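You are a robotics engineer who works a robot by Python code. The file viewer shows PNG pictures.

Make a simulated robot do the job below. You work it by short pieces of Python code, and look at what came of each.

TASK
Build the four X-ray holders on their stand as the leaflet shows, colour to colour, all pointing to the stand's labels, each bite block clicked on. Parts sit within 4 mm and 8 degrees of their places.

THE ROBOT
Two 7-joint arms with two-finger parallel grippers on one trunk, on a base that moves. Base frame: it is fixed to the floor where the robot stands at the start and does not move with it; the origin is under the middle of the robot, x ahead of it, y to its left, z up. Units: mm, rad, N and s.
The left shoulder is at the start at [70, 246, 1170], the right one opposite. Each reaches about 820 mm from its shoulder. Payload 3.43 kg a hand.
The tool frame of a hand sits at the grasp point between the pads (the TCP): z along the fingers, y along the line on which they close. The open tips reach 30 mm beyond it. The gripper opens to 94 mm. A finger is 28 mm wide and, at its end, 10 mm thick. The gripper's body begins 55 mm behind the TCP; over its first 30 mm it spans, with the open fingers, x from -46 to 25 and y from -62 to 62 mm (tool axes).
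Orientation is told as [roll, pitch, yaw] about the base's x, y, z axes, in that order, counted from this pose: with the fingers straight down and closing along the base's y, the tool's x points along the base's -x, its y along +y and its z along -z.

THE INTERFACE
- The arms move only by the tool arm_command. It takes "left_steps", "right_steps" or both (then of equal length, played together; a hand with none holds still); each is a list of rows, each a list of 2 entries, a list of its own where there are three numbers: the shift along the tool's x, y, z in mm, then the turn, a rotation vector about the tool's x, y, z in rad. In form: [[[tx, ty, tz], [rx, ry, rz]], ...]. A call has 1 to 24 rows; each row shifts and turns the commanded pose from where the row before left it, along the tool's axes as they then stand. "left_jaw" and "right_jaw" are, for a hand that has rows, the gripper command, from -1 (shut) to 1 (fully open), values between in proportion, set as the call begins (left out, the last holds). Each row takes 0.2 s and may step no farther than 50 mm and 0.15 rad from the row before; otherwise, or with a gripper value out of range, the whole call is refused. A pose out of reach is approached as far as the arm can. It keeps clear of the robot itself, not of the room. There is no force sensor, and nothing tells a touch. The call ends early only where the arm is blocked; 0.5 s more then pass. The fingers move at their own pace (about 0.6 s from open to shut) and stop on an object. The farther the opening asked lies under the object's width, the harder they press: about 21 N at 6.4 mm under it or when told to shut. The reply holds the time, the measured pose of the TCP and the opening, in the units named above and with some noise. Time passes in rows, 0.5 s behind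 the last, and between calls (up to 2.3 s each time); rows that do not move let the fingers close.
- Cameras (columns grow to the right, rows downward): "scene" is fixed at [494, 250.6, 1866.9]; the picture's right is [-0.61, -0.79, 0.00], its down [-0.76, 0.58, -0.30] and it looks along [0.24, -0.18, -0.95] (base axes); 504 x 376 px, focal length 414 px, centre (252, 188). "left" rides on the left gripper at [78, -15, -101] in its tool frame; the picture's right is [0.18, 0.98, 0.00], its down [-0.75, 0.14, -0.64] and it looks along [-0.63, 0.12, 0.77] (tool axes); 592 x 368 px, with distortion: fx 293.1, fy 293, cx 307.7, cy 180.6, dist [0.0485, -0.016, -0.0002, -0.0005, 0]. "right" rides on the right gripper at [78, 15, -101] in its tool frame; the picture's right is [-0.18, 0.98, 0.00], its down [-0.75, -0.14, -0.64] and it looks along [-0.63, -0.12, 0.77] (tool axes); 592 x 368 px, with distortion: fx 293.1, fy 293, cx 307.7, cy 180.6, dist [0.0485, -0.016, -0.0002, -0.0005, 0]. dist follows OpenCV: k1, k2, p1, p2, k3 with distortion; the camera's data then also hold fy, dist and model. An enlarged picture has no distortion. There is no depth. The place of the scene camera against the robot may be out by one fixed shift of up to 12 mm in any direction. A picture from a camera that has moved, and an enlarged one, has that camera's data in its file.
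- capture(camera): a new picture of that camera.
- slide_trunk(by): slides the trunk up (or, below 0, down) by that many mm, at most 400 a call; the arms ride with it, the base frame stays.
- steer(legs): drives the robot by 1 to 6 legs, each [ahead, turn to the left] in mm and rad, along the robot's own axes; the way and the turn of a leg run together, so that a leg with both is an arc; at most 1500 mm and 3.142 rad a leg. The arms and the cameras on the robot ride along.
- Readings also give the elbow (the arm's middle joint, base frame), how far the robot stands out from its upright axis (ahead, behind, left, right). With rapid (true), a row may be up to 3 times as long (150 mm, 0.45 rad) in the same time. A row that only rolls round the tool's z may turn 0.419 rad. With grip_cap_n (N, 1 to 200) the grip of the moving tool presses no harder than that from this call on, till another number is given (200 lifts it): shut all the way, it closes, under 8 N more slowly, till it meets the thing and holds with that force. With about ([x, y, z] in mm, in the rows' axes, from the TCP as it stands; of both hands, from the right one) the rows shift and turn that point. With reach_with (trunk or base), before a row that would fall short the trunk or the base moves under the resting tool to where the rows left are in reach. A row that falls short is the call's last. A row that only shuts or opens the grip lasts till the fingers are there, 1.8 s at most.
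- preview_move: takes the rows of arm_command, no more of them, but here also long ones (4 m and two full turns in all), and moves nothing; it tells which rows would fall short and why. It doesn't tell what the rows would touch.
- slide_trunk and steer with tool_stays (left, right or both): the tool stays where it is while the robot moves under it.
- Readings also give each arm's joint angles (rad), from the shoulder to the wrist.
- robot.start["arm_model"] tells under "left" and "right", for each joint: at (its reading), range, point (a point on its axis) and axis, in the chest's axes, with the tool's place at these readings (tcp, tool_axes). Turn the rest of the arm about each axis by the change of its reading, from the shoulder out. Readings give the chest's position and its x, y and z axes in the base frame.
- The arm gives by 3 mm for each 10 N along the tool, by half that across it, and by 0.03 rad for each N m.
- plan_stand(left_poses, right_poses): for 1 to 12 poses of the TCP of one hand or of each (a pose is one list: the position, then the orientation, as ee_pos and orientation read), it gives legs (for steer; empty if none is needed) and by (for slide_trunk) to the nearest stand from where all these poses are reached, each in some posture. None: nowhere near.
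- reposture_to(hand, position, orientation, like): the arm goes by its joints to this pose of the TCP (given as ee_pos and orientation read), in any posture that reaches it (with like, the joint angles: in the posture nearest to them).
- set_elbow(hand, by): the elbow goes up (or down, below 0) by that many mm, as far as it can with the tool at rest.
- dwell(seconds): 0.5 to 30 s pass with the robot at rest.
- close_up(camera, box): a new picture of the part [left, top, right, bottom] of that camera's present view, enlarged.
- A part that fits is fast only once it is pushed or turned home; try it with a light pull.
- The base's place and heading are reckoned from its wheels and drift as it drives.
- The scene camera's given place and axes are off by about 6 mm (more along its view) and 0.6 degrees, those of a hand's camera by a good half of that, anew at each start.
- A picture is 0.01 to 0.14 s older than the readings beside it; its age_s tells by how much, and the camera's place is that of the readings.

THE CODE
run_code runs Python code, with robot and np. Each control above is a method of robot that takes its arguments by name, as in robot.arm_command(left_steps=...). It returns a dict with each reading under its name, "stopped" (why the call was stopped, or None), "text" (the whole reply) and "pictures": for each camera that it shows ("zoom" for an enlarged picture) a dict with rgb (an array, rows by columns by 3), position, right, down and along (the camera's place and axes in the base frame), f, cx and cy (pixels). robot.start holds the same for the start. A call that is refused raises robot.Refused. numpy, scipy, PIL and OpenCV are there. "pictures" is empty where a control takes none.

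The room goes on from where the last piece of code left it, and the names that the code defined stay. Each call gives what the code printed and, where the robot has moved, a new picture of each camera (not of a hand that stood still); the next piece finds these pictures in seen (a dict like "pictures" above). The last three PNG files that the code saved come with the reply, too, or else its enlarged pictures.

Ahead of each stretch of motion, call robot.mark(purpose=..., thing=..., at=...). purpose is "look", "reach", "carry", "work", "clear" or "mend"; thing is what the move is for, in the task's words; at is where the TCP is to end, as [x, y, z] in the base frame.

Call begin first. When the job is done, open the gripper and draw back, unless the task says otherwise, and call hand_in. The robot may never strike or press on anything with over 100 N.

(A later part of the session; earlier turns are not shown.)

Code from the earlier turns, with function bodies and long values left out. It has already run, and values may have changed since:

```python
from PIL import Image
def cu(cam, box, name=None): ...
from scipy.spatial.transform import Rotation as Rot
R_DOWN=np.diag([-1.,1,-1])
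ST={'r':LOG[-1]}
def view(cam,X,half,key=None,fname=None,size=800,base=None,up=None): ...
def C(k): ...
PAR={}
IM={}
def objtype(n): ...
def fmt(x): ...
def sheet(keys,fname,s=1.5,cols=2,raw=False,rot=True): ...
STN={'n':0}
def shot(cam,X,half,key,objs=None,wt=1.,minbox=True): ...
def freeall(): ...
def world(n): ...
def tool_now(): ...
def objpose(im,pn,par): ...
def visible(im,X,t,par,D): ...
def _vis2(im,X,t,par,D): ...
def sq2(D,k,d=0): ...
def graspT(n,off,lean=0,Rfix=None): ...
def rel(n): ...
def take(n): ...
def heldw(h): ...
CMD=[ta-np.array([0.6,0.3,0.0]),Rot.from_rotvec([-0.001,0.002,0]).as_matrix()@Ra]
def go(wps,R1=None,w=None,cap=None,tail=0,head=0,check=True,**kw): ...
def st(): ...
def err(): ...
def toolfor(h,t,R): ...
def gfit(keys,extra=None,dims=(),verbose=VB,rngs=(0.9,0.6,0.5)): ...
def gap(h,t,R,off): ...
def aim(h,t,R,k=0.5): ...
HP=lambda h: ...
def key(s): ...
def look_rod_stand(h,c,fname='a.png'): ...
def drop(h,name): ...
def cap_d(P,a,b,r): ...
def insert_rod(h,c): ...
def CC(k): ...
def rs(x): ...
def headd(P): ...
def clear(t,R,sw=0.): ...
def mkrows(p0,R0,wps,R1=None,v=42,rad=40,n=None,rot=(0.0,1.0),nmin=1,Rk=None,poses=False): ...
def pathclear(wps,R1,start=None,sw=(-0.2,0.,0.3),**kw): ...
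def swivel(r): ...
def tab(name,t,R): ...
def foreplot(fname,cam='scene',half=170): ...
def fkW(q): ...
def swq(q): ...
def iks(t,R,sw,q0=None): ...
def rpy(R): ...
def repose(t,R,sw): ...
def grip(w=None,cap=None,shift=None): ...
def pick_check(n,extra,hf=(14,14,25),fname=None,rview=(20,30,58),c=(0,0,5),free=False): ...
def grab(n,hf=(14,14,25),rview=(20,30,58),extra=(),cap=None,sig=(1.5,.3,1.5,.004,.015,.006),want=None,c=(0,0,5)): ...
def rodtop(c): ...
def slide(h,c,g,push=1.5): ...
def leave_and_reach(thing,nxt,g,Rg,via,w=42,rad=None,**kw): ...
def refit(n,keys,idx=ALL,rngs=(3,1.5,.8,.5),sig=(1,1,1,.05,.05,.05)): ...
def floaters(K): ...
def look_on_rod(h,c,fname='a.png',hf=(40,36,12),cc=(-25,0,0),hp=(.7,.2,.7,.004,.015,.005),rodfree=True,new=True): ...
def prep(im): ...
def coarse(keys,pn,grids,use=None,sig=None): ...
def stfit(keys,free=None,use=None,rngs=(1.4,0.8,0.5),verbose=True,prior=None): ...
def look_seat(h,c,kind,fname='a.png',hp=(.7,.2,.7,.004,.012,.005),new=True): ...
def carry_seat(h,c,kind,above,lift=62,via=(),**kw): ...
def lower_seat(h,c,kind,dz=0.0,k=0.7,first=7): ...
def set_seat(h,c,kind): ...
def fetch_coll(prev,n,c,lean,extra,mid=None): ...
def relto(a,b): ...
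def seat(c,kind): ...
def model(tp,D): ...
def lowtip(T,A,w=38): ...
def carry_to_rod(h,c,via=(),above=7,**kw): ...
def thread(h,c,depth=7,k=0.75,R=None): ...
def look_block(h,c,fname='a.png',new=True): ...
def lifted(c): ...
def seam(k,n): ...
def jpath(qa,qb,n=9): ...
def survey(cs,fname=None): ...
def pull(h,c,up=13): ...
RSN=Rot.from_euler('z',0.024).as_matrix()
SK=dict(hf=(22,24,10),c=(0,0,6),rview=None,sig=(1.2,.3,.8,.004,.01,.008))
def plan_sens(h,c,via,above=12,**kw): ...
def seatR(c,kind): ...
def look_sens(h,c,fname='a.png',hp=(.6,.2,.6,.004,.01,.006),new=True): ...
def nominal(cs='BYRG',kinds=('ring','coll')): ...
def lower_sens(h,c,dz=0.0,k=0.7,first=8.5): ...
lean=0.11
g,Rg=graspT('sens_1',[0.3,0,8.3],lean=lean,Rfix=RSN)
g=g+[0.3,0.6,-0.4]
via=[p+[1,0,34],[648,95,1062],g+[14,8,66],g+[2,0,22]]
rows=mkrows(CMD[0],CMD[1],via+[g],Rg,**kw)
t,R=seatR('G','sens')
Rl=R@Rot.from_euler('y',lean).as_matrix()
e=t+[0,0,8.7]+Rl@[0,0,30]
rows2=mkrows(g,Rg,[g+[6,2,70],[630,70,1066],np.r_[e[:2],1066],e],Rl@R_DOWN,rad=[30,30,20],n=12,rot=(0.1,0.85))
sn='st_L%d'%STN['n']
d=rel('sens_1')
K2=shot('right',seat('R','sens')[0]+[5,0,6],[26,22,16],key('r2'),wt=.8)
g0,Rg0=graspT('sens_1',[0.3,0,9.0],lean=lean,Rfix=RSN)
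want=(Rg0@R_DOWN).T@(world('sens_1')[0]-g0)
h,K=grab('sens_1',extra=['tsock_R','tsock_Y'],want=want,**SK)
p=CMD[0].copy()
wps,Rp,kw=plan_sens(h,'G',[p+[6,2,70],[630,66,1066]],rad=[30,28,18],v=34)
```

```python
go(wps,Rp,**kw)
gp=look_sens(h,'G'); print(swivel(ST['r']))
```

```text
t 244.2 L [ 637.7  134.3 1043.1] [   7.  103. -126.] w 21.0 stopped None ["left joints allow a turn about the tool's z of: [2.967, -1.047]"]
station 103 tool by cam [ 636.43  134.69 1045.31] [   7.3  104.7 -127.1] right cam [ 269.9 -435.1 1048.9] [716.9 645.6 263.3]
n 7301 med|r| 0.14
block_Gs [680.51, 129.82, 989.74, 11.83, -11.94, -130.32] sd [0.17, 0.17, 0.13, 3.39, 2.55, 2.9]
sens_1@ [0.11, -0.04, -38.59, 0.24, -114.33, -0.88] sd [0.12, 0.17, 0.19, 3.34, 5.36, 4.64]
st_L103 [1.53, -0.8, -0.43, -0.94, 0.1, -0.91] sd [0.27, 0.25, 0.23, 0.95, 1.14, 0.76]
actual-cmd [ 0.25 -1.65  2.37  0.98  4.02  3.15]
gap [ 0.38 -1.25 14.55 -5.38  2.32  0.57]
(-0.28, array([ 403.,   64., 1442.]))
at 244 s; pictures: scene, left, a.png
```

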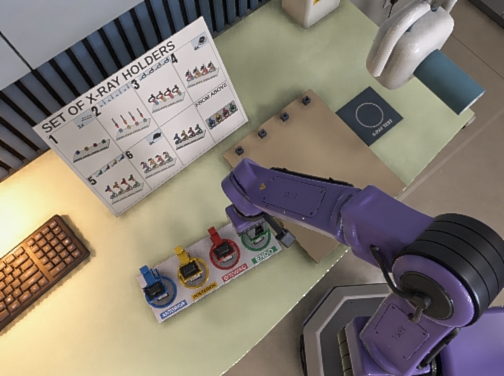

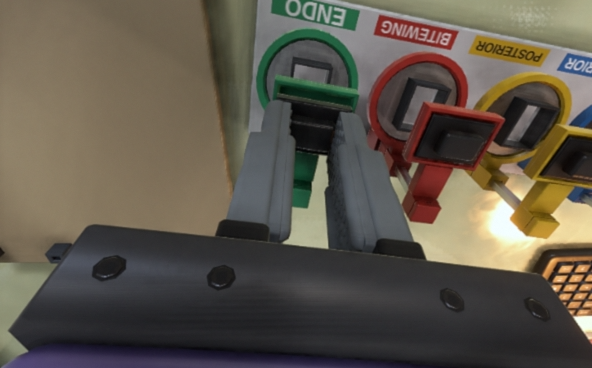

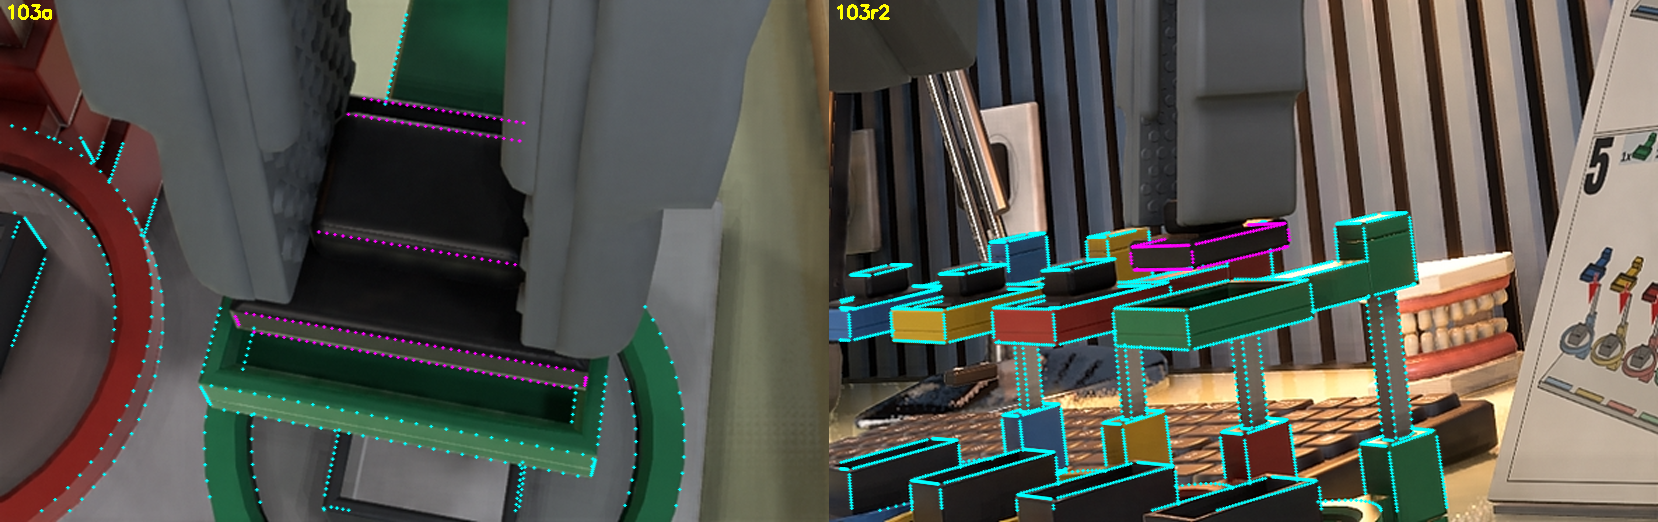

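```python
gp=lower_sens(h,'G',dz=0.4,k=0.75)
```

```text
t 245.4 L [ 638.5  135.5 1030.6] [   6.  106. -128.] w 21.0 stopped None ["left joints allow a turn about the tool's z of: [2.967, -1.222]"]
station 104 tool by cam [ 637.59  134.8  1030.19] [   6.8  104.9 -126.3] right cam [ 270.4 -435.3 1048.8] [717.  645.5 262.9]
n 6848 med|r| 0.14
block_Gs [680.52, 129.99, 989.7, 11.04, -9.05, -126.79] sd [0.17, 0.2, 0.14, 4.58, 2.75, 3.25]
sens_1@ [0.12, -0.07, -37.84, -0.02, -115.69, -0.6] sd [0.16, 0.18, 0.23, 3.77, 7.53, 5.58]
st_L104 [0.31, 0.4, 0.97, -0.53, 0.1, -0.32] sd [0.27, 0.27, 0.23, 1.06, 1.18, 0.71]
actual-cmd [ 0.25 -1.31  2.18  1.26  5.52  3.52]
gap [ 0.07 -0.08  1.46 -4.93 -1.72 -1.22]
at 245 s; pictures: scene, left, a.png
```

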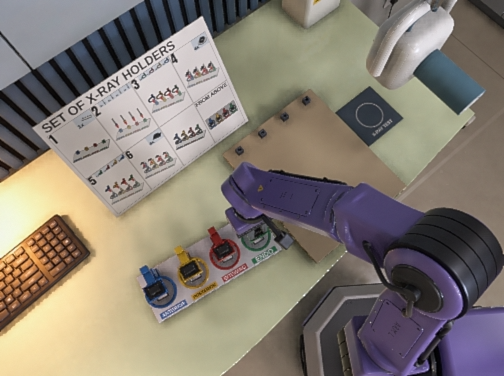

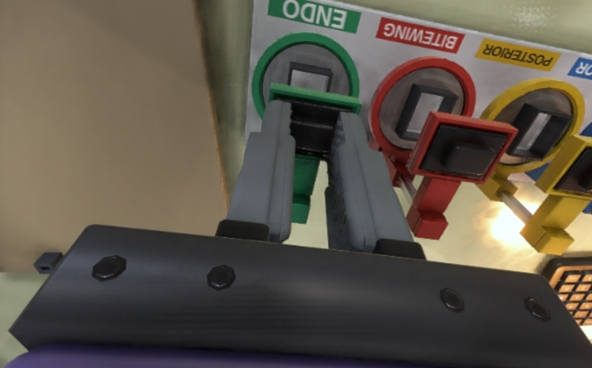

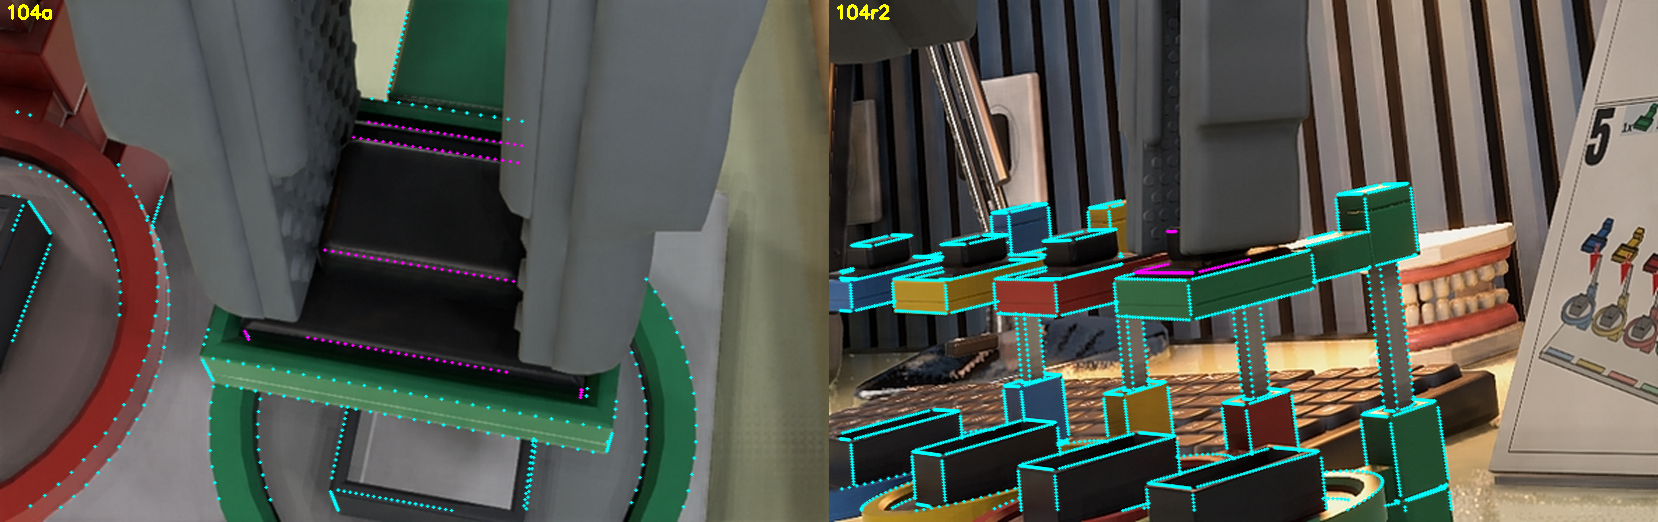

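```python
p=CMD[0].copy(); e=np.array([625,5,1150.]); Re=Rot.from_euler('xyz',[0,0.2,-0.1]).as_matrix()@R_DOWN
via=[p+[3,0,60],e]; kw=dict(rad=[40],rot=(0.15,0.9),v=36)
rows=mkrows(CMD[0],CMD[1],via,Re,**kw); print(len(rows),robot.preview_move(left_steps=rows)['text'])
Ps,Rs=pathclear(via,Re,sw=(-0.4,0,0.3),**kw); print(np.round(Ps).tolist())
```

```text
8 left hand would fall short: row 7, 8 (row 7: the arm would meet the robot's body; short by 19.0 mm and 0.0 rad; another posture of the arm reaches the last pose; with reach_with the robot looks for a place from which the rows are in reach)
8 rows {'body': 151, 'cam': 225, 'wrist': 184, 'fore': 188, 'reach': 394}
[[638.0, 136.0, 1029.0], [638.0, 136.0, 1037.0], [639.0, 135.0, 1062.0], [639.0, 121.0, 1091.0], [636.0, 94.0, 1109.0], [632.0, 64.0, 1122.0], [629.0, 35.0, 1136.0], [626.0, 12.0, 1147.0], [625.0, 5.0, 1150.0]]
at 245 s; pictures: scene
```

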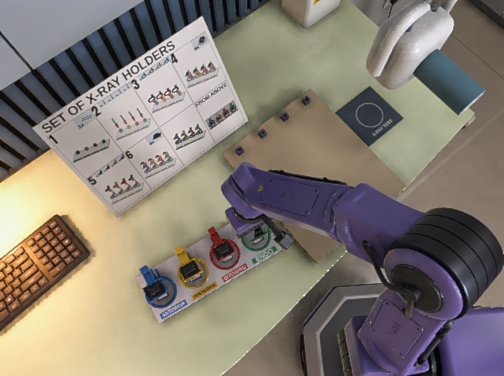

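```python
for e,ln in [([665,20,1130.],0.2),([680,10,1130.],0.2),([660,30,1140.],0.3),([650,60,1150.],0.25),([650,130,1170.],0.25)]:
    Re=Rot.from_euler('xyz',[0,ln,-0.1]).as_matrix()@R_DOWN; via=[p+[3,0,60],np.array(e)]
    rows=mkrows(CMD[0],CMD[1],via,Re,**kw); print(e,ln,len(rows),robot.preview_move(left_steps=rows)['text'][:90],clear(np.array(e),Re,-0.3))
```

```text
[665, 20, 1130.0] 0.2 7 every row is in reach {'body': 161, 'cam': 221, 'wrist': 188, 'fore': 191, 'reach': 416}
[680, 10, 1130.0] 0.2 7 every row is in reach {'body': 151, 'cam': 207, 'wrist': 178, 'fore': 181, 'reach': 432}
[660, 30, 1140.0] 0.3 7 every row is in reach {'body': 170, 'cam': 228, 'wrist': 197, 'fore': 200, 'reach': 427}
[650, 60, 1150.0] 0.25 6 every row is in reach {'body': 201, 'cam': 262, 'wrist': 230, 'fore': 233, 'reach': 408}
[650, 130, 1170.0] 0.25 6 every row is in reach {'body': 271, 'cam': 331, 'wrist': 303, 'fore': 305, 'reach': 408}
at 245 s; pictures: scene
```

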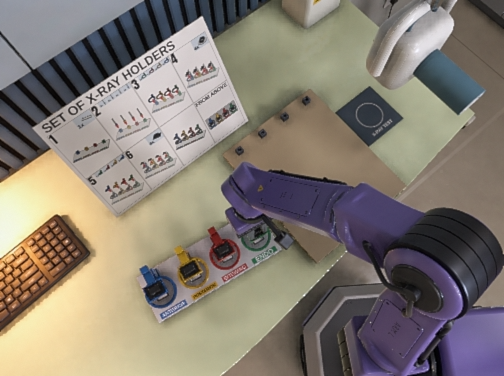

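```python
e=np.array([650,60,1150.]); Re=Rot.from_euler('xyz',[0,0.25,-0.1]).as_matrix()@R_DOWN; via=[p+[3,0,60],e]
set_seat(h,'G','sens')
robot.mark(purpose='clear',thing='sensor in the green holder',at=e.tolist())
grip(36)
go(via,Re,rad=[40],rot=(0.15,0.9),v=32)
st()
K=[]
for c in 'BYRG':
    r0=world('rod_%ss'%c)[0]
    K+=[shot('left',r0+[-35,0,45],[45,38,48],key('vl'+c)),shot('right',r0+[-25,0,35],[40,30,60],key('vr'+c),wt=.6),shot('scene',r0+[-30,0,40],[45,36,40],key('vs'+c),wt=.6)]
K=[k for k in K if k]
stfit([k for k in K if IM[k]['cam']!='scene'],verbose=False)
fr,pr=floaters(K)
for n in pr:
    if objtype(n)!='rod': pr[n]=(pr[n][0],[1.2,1.2,1.2,.02,.03,.03])
stfit(K,fr,prior=pr,verbose=False,rngs=(1.5,.8,.5))
for c in 'BYRG':
    for n in('rod','ring','coll','block','sens'): print(n,c,fmt(relto('%s_%ss'%(n,c),'ssock_'+c)).tolist())
    print('   sensor in block',fmt(relto('sens_%ss'%c,'block_%ss'%c)).tolist())
sheet([k for k in K if IM[k]['cam']=='left'],'a.png',s=1.3)
sheet([k for k in K if IM[k]['cam']=='scene'],'b.png',s=1.3)
view('right',world('rod_Rs')[0]+[-25,0,40],85,fname='c.png',size=1100)
```

```text
placed sens_Gs [ 634.1   135.77  993.5     6.12  -10.75 -128.03]
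t 246.0 L [ 638.7  135.5 1030.5] [   6.  105. -128.] w 35.8 stopped None ["left joints allow a turn about the tool's z of: [2.967, -1.222]"]
t 247.9 L [ 649.6   60.3 1151.9] [   1.  253. -101.] w 35.8 stopped None ["left joints allow a turn about the tool's z of: [3.316, -0.524]"]
station 105 tool by cam [ 648.89   60.88 1152.93] [   2.2  252.1 -101.1] right cam [ 270.3 -435.1 1048.8] [717.  645.6 262.9]
rod B [-0.0, -0.14, 1.81, 10.47, -14.94, 1.42]
ring B [-0.12, 0.06, 18.26, -7.93, -33.82, 4.38]
coll B [-46.54, -0.17, 19.84, -35.23, -19.06, -6.05]
block B [-1.04, -0.46, 74.14, 12.31, -8.34, -0.42]
sens B [-46.31, -0.38, 77.12, 20.95, -46.66, -9.54]
   sensor in block [-45.25, 0.1, 3.35, 8.55, -38.43, -8.64]
rod Y [0.03, -0.2, 1.91, 2.6, -14.35, 2.91]
ring Y [-0.08, 0.16, 18.48, -1.88, -35.69, 4.65]
coll Y [-47.59, -0.44, 19.7, -25.75, -27.54, -9.9]
block Y [-1.04, -0.36, 74.09, 14.64, -7.74, 6.79]
sens Y [-47.6, -2.16, 76.67, -8.77, -7.5, 3.28]
   sensor in block [-46.55, -1.44, 2.96, -23.44, 0.19, -3.52]
rod R [0.11, 0.15, 2.06, 0.16, -13.22, -12.65]
ring R [-0.04, -0.31, 18.55, -0.32, -37.23, -4.66]
coll R [-47.58, -0.43, 19.6, -5.85, -14.99, -11.52]
block R [-0.98, -0.08, 74.08, 9.18, -9.36, -0.39]
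sens R [-47.84, -0.01, 76.89, 1.07, -15.23, -1.06]
   sensor in block [-46.83, 0.08, 3.24, -8.12, -5.88, -0.62]
rod G [0.09, 0.05, 1.99, -0.7, -13.19, -5.52]
ring G [-0.17, -0.49, 18.49, 2.46, -36.33, -5.87]
coll G [-47.25, -0.16, 19.53, -16.19, -7.62, 9.07]
block G [-0.9, 0.07, 74.02, 11.77, -7.87, -1.34]
sens G [-47.51, 0.42, 76.79, -4.4, 11.93, 2.27]
   sensor in block [-46.59, 0.32, 3.14, -16.14, 19.84, 3.37]
at 248 s; pictures: scene, left, a.png, b.png, c.png
```

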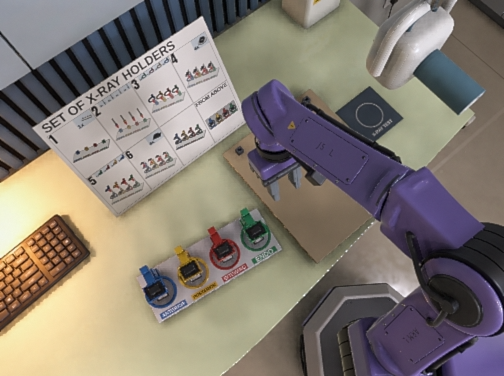

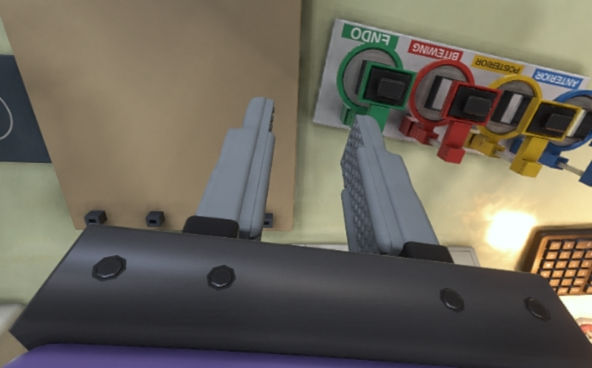

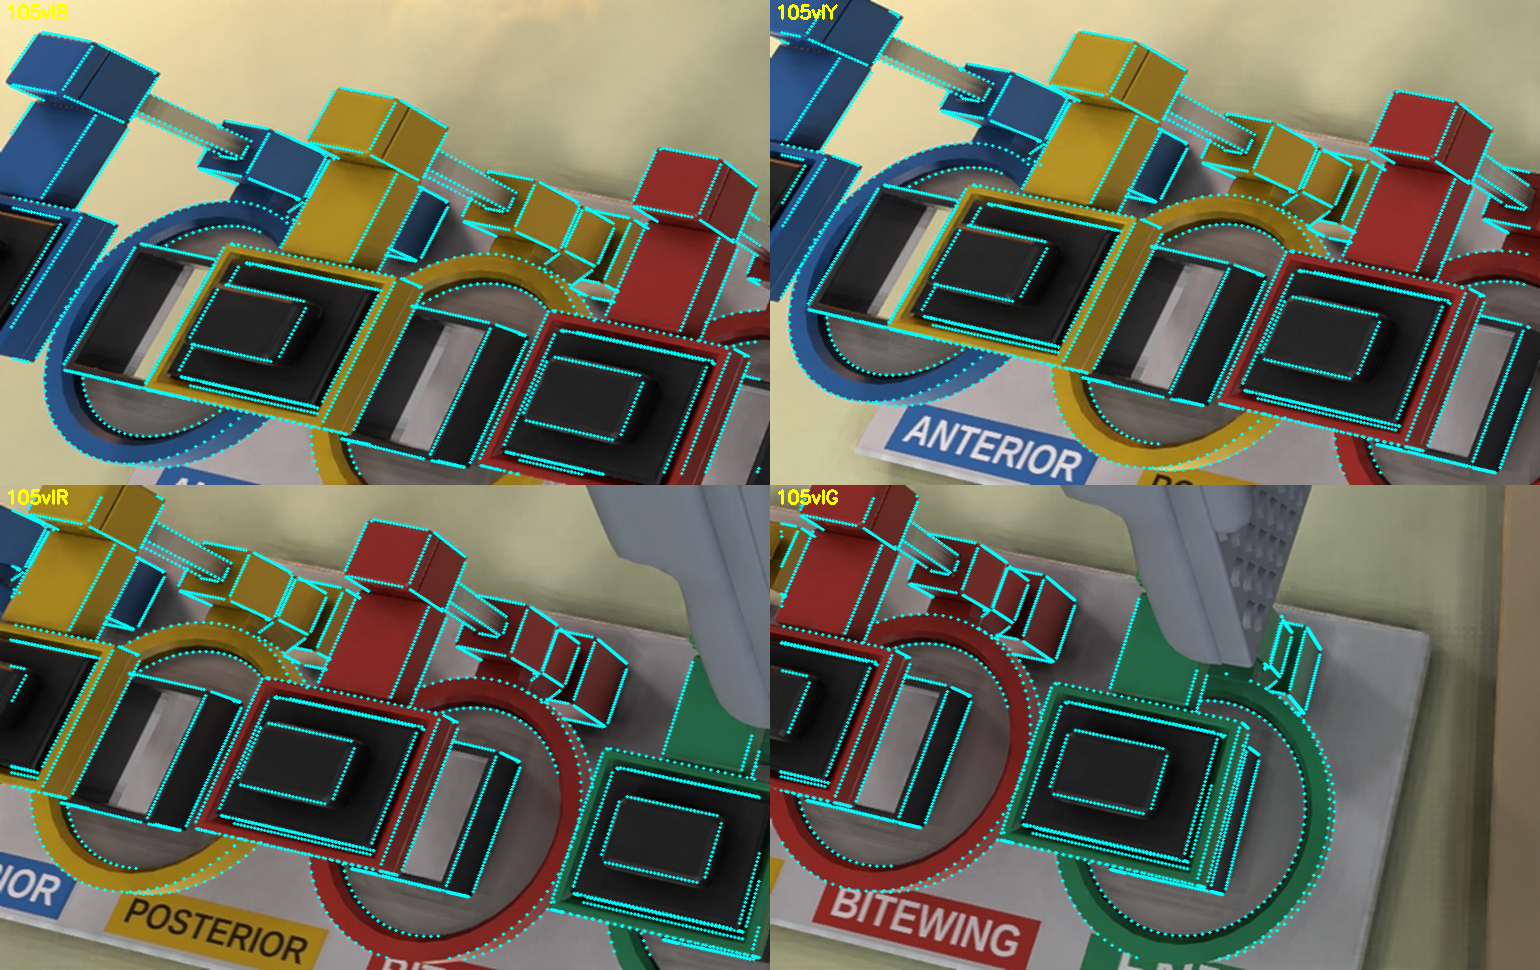

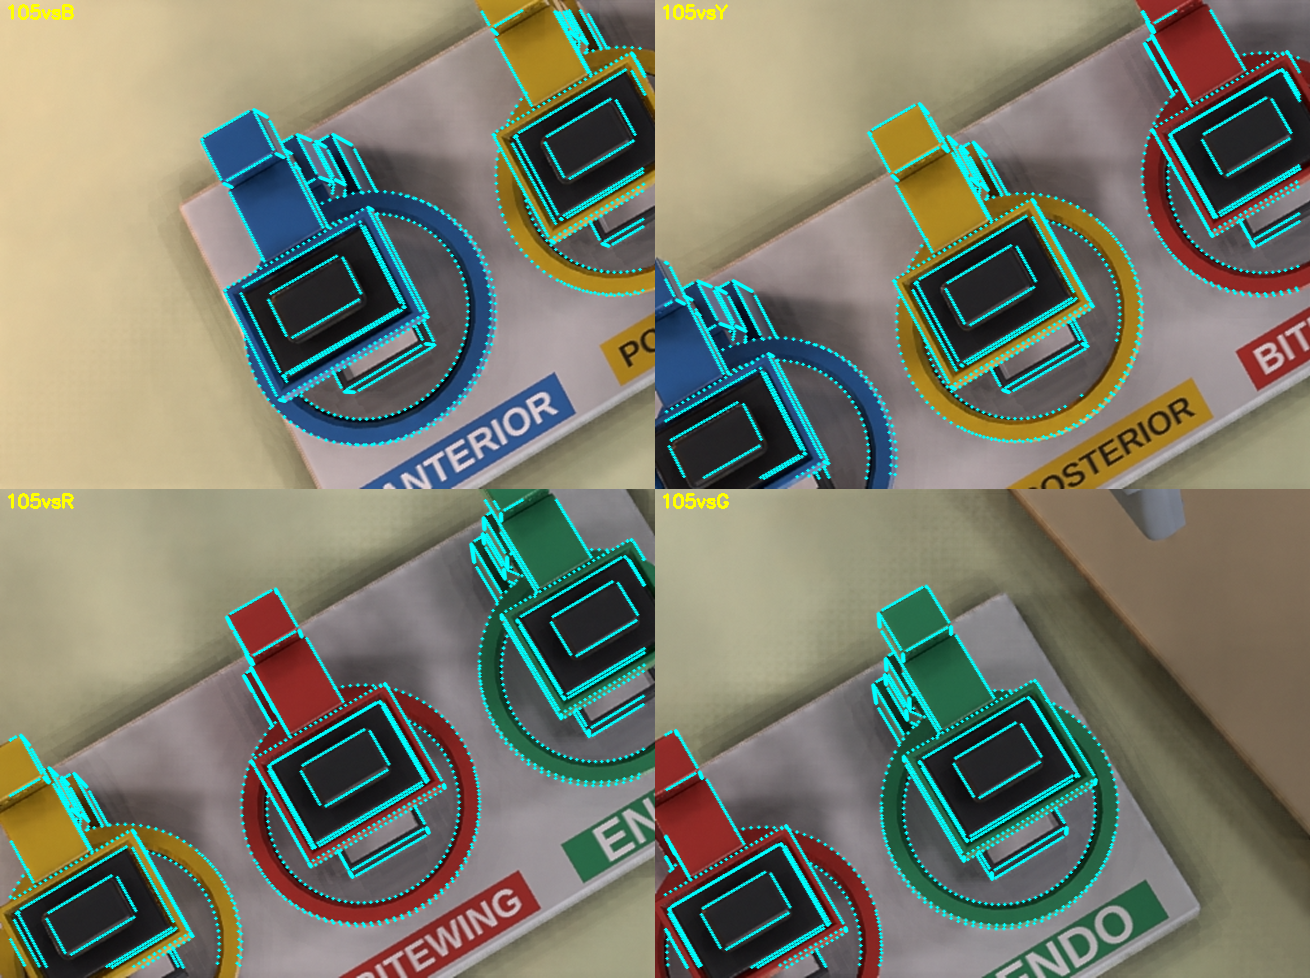

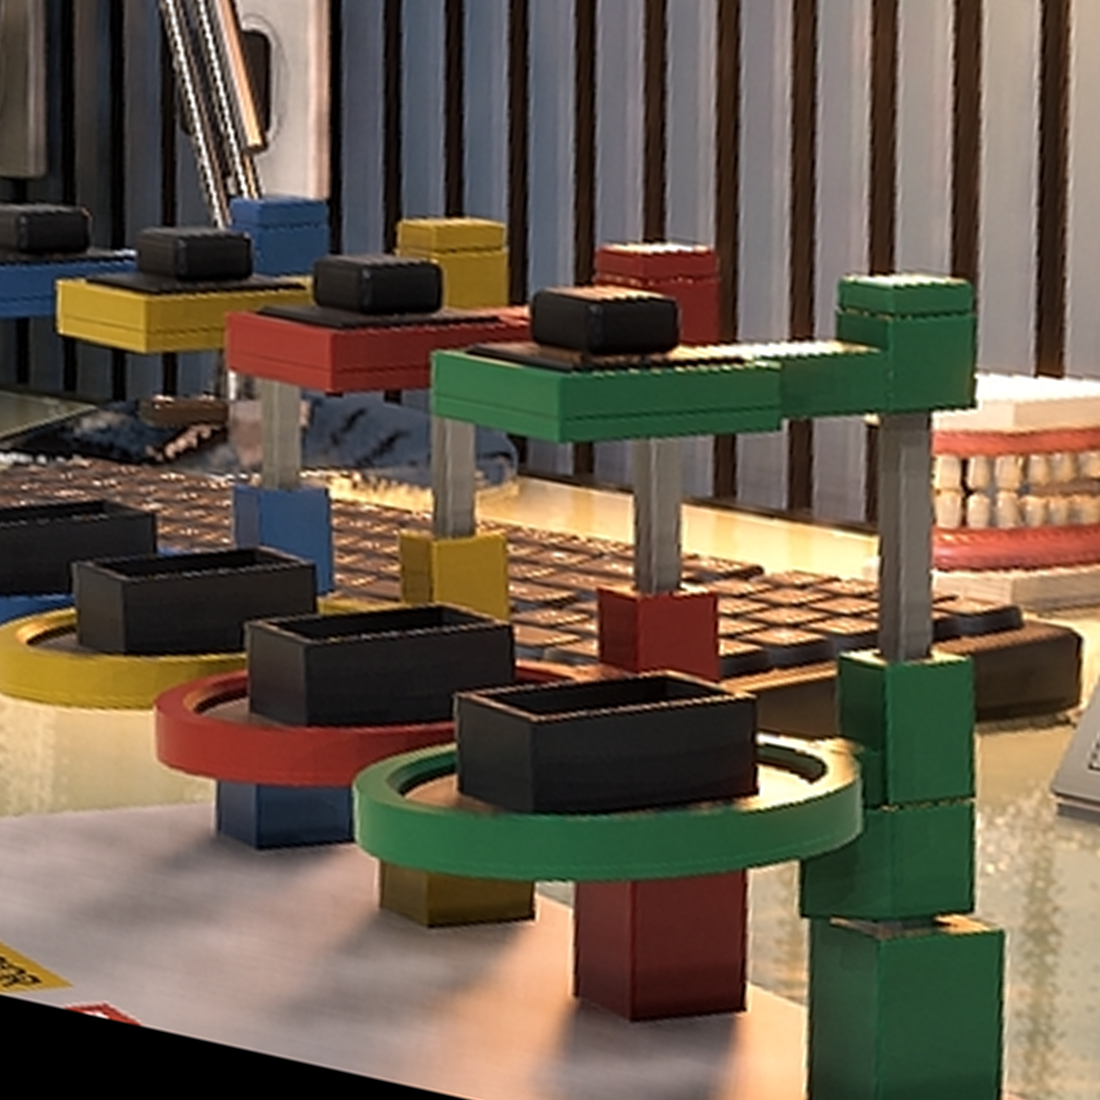

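```python
s0=robot.start['pictures']['scene']['rgb']; s1=robot.capture(camera='scene')['pictures']['scene']['rgb']
Image.fromarray(np.hstack([s0,s1])).resize((1814,677),Image.BICUBIC).save('a.png')
p=cu('scene',[165,25,240,100]); Image.fromarray(p['rgb']).resize((1008,752),Image.BICUBIC).save('b.png')
p=cu('scene',[130,195,295,330]); Image.fromarray(p['rgb']).resize((1008,752),Image.BICUBIC).save('c.png')
```

```text
at 248 s; pictures: a.png, b.png, c.png
```

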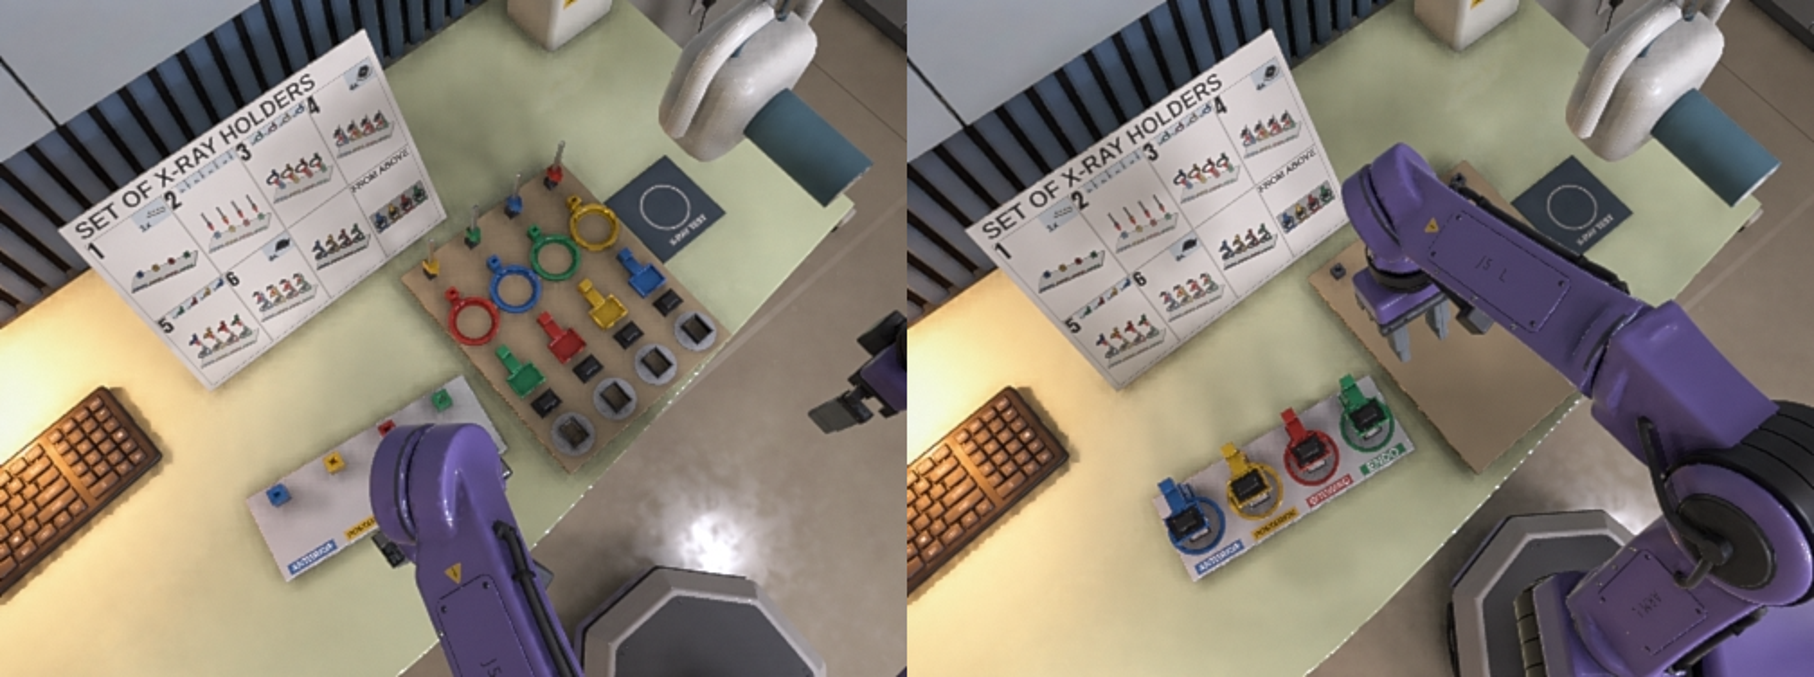

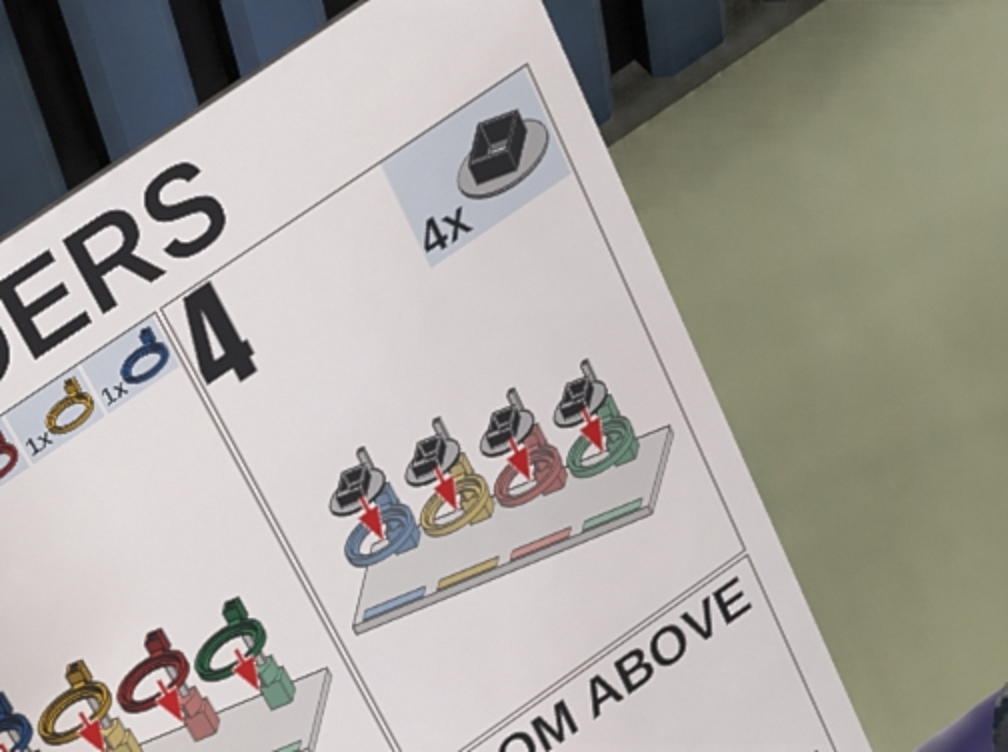

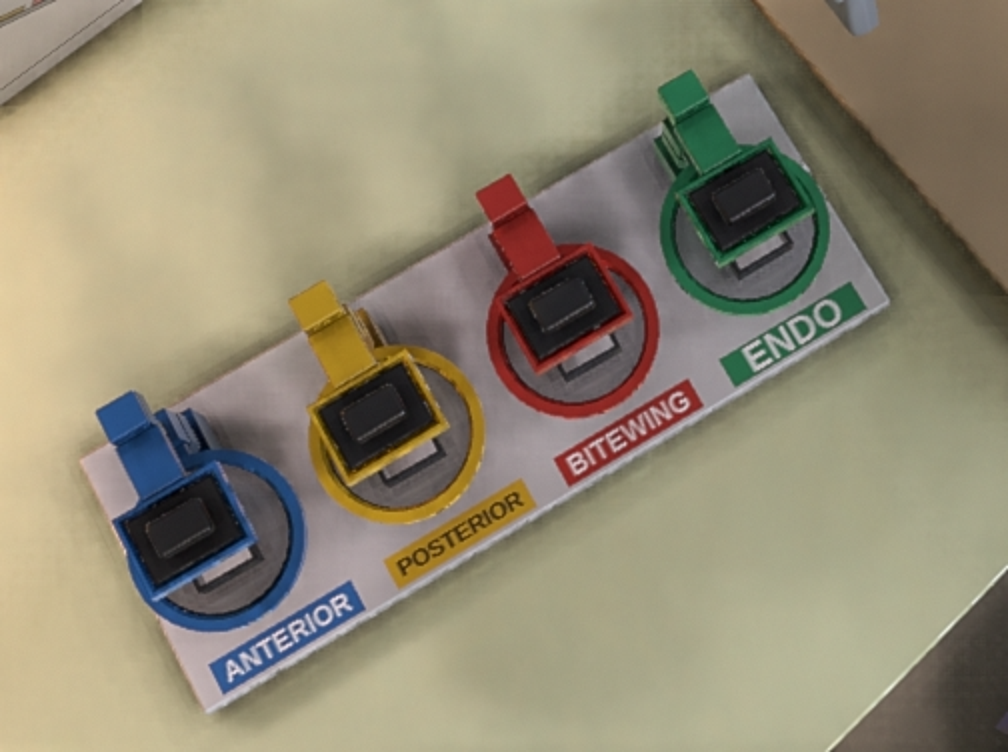

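Request:
hand_in()

```text
Handed in.
```

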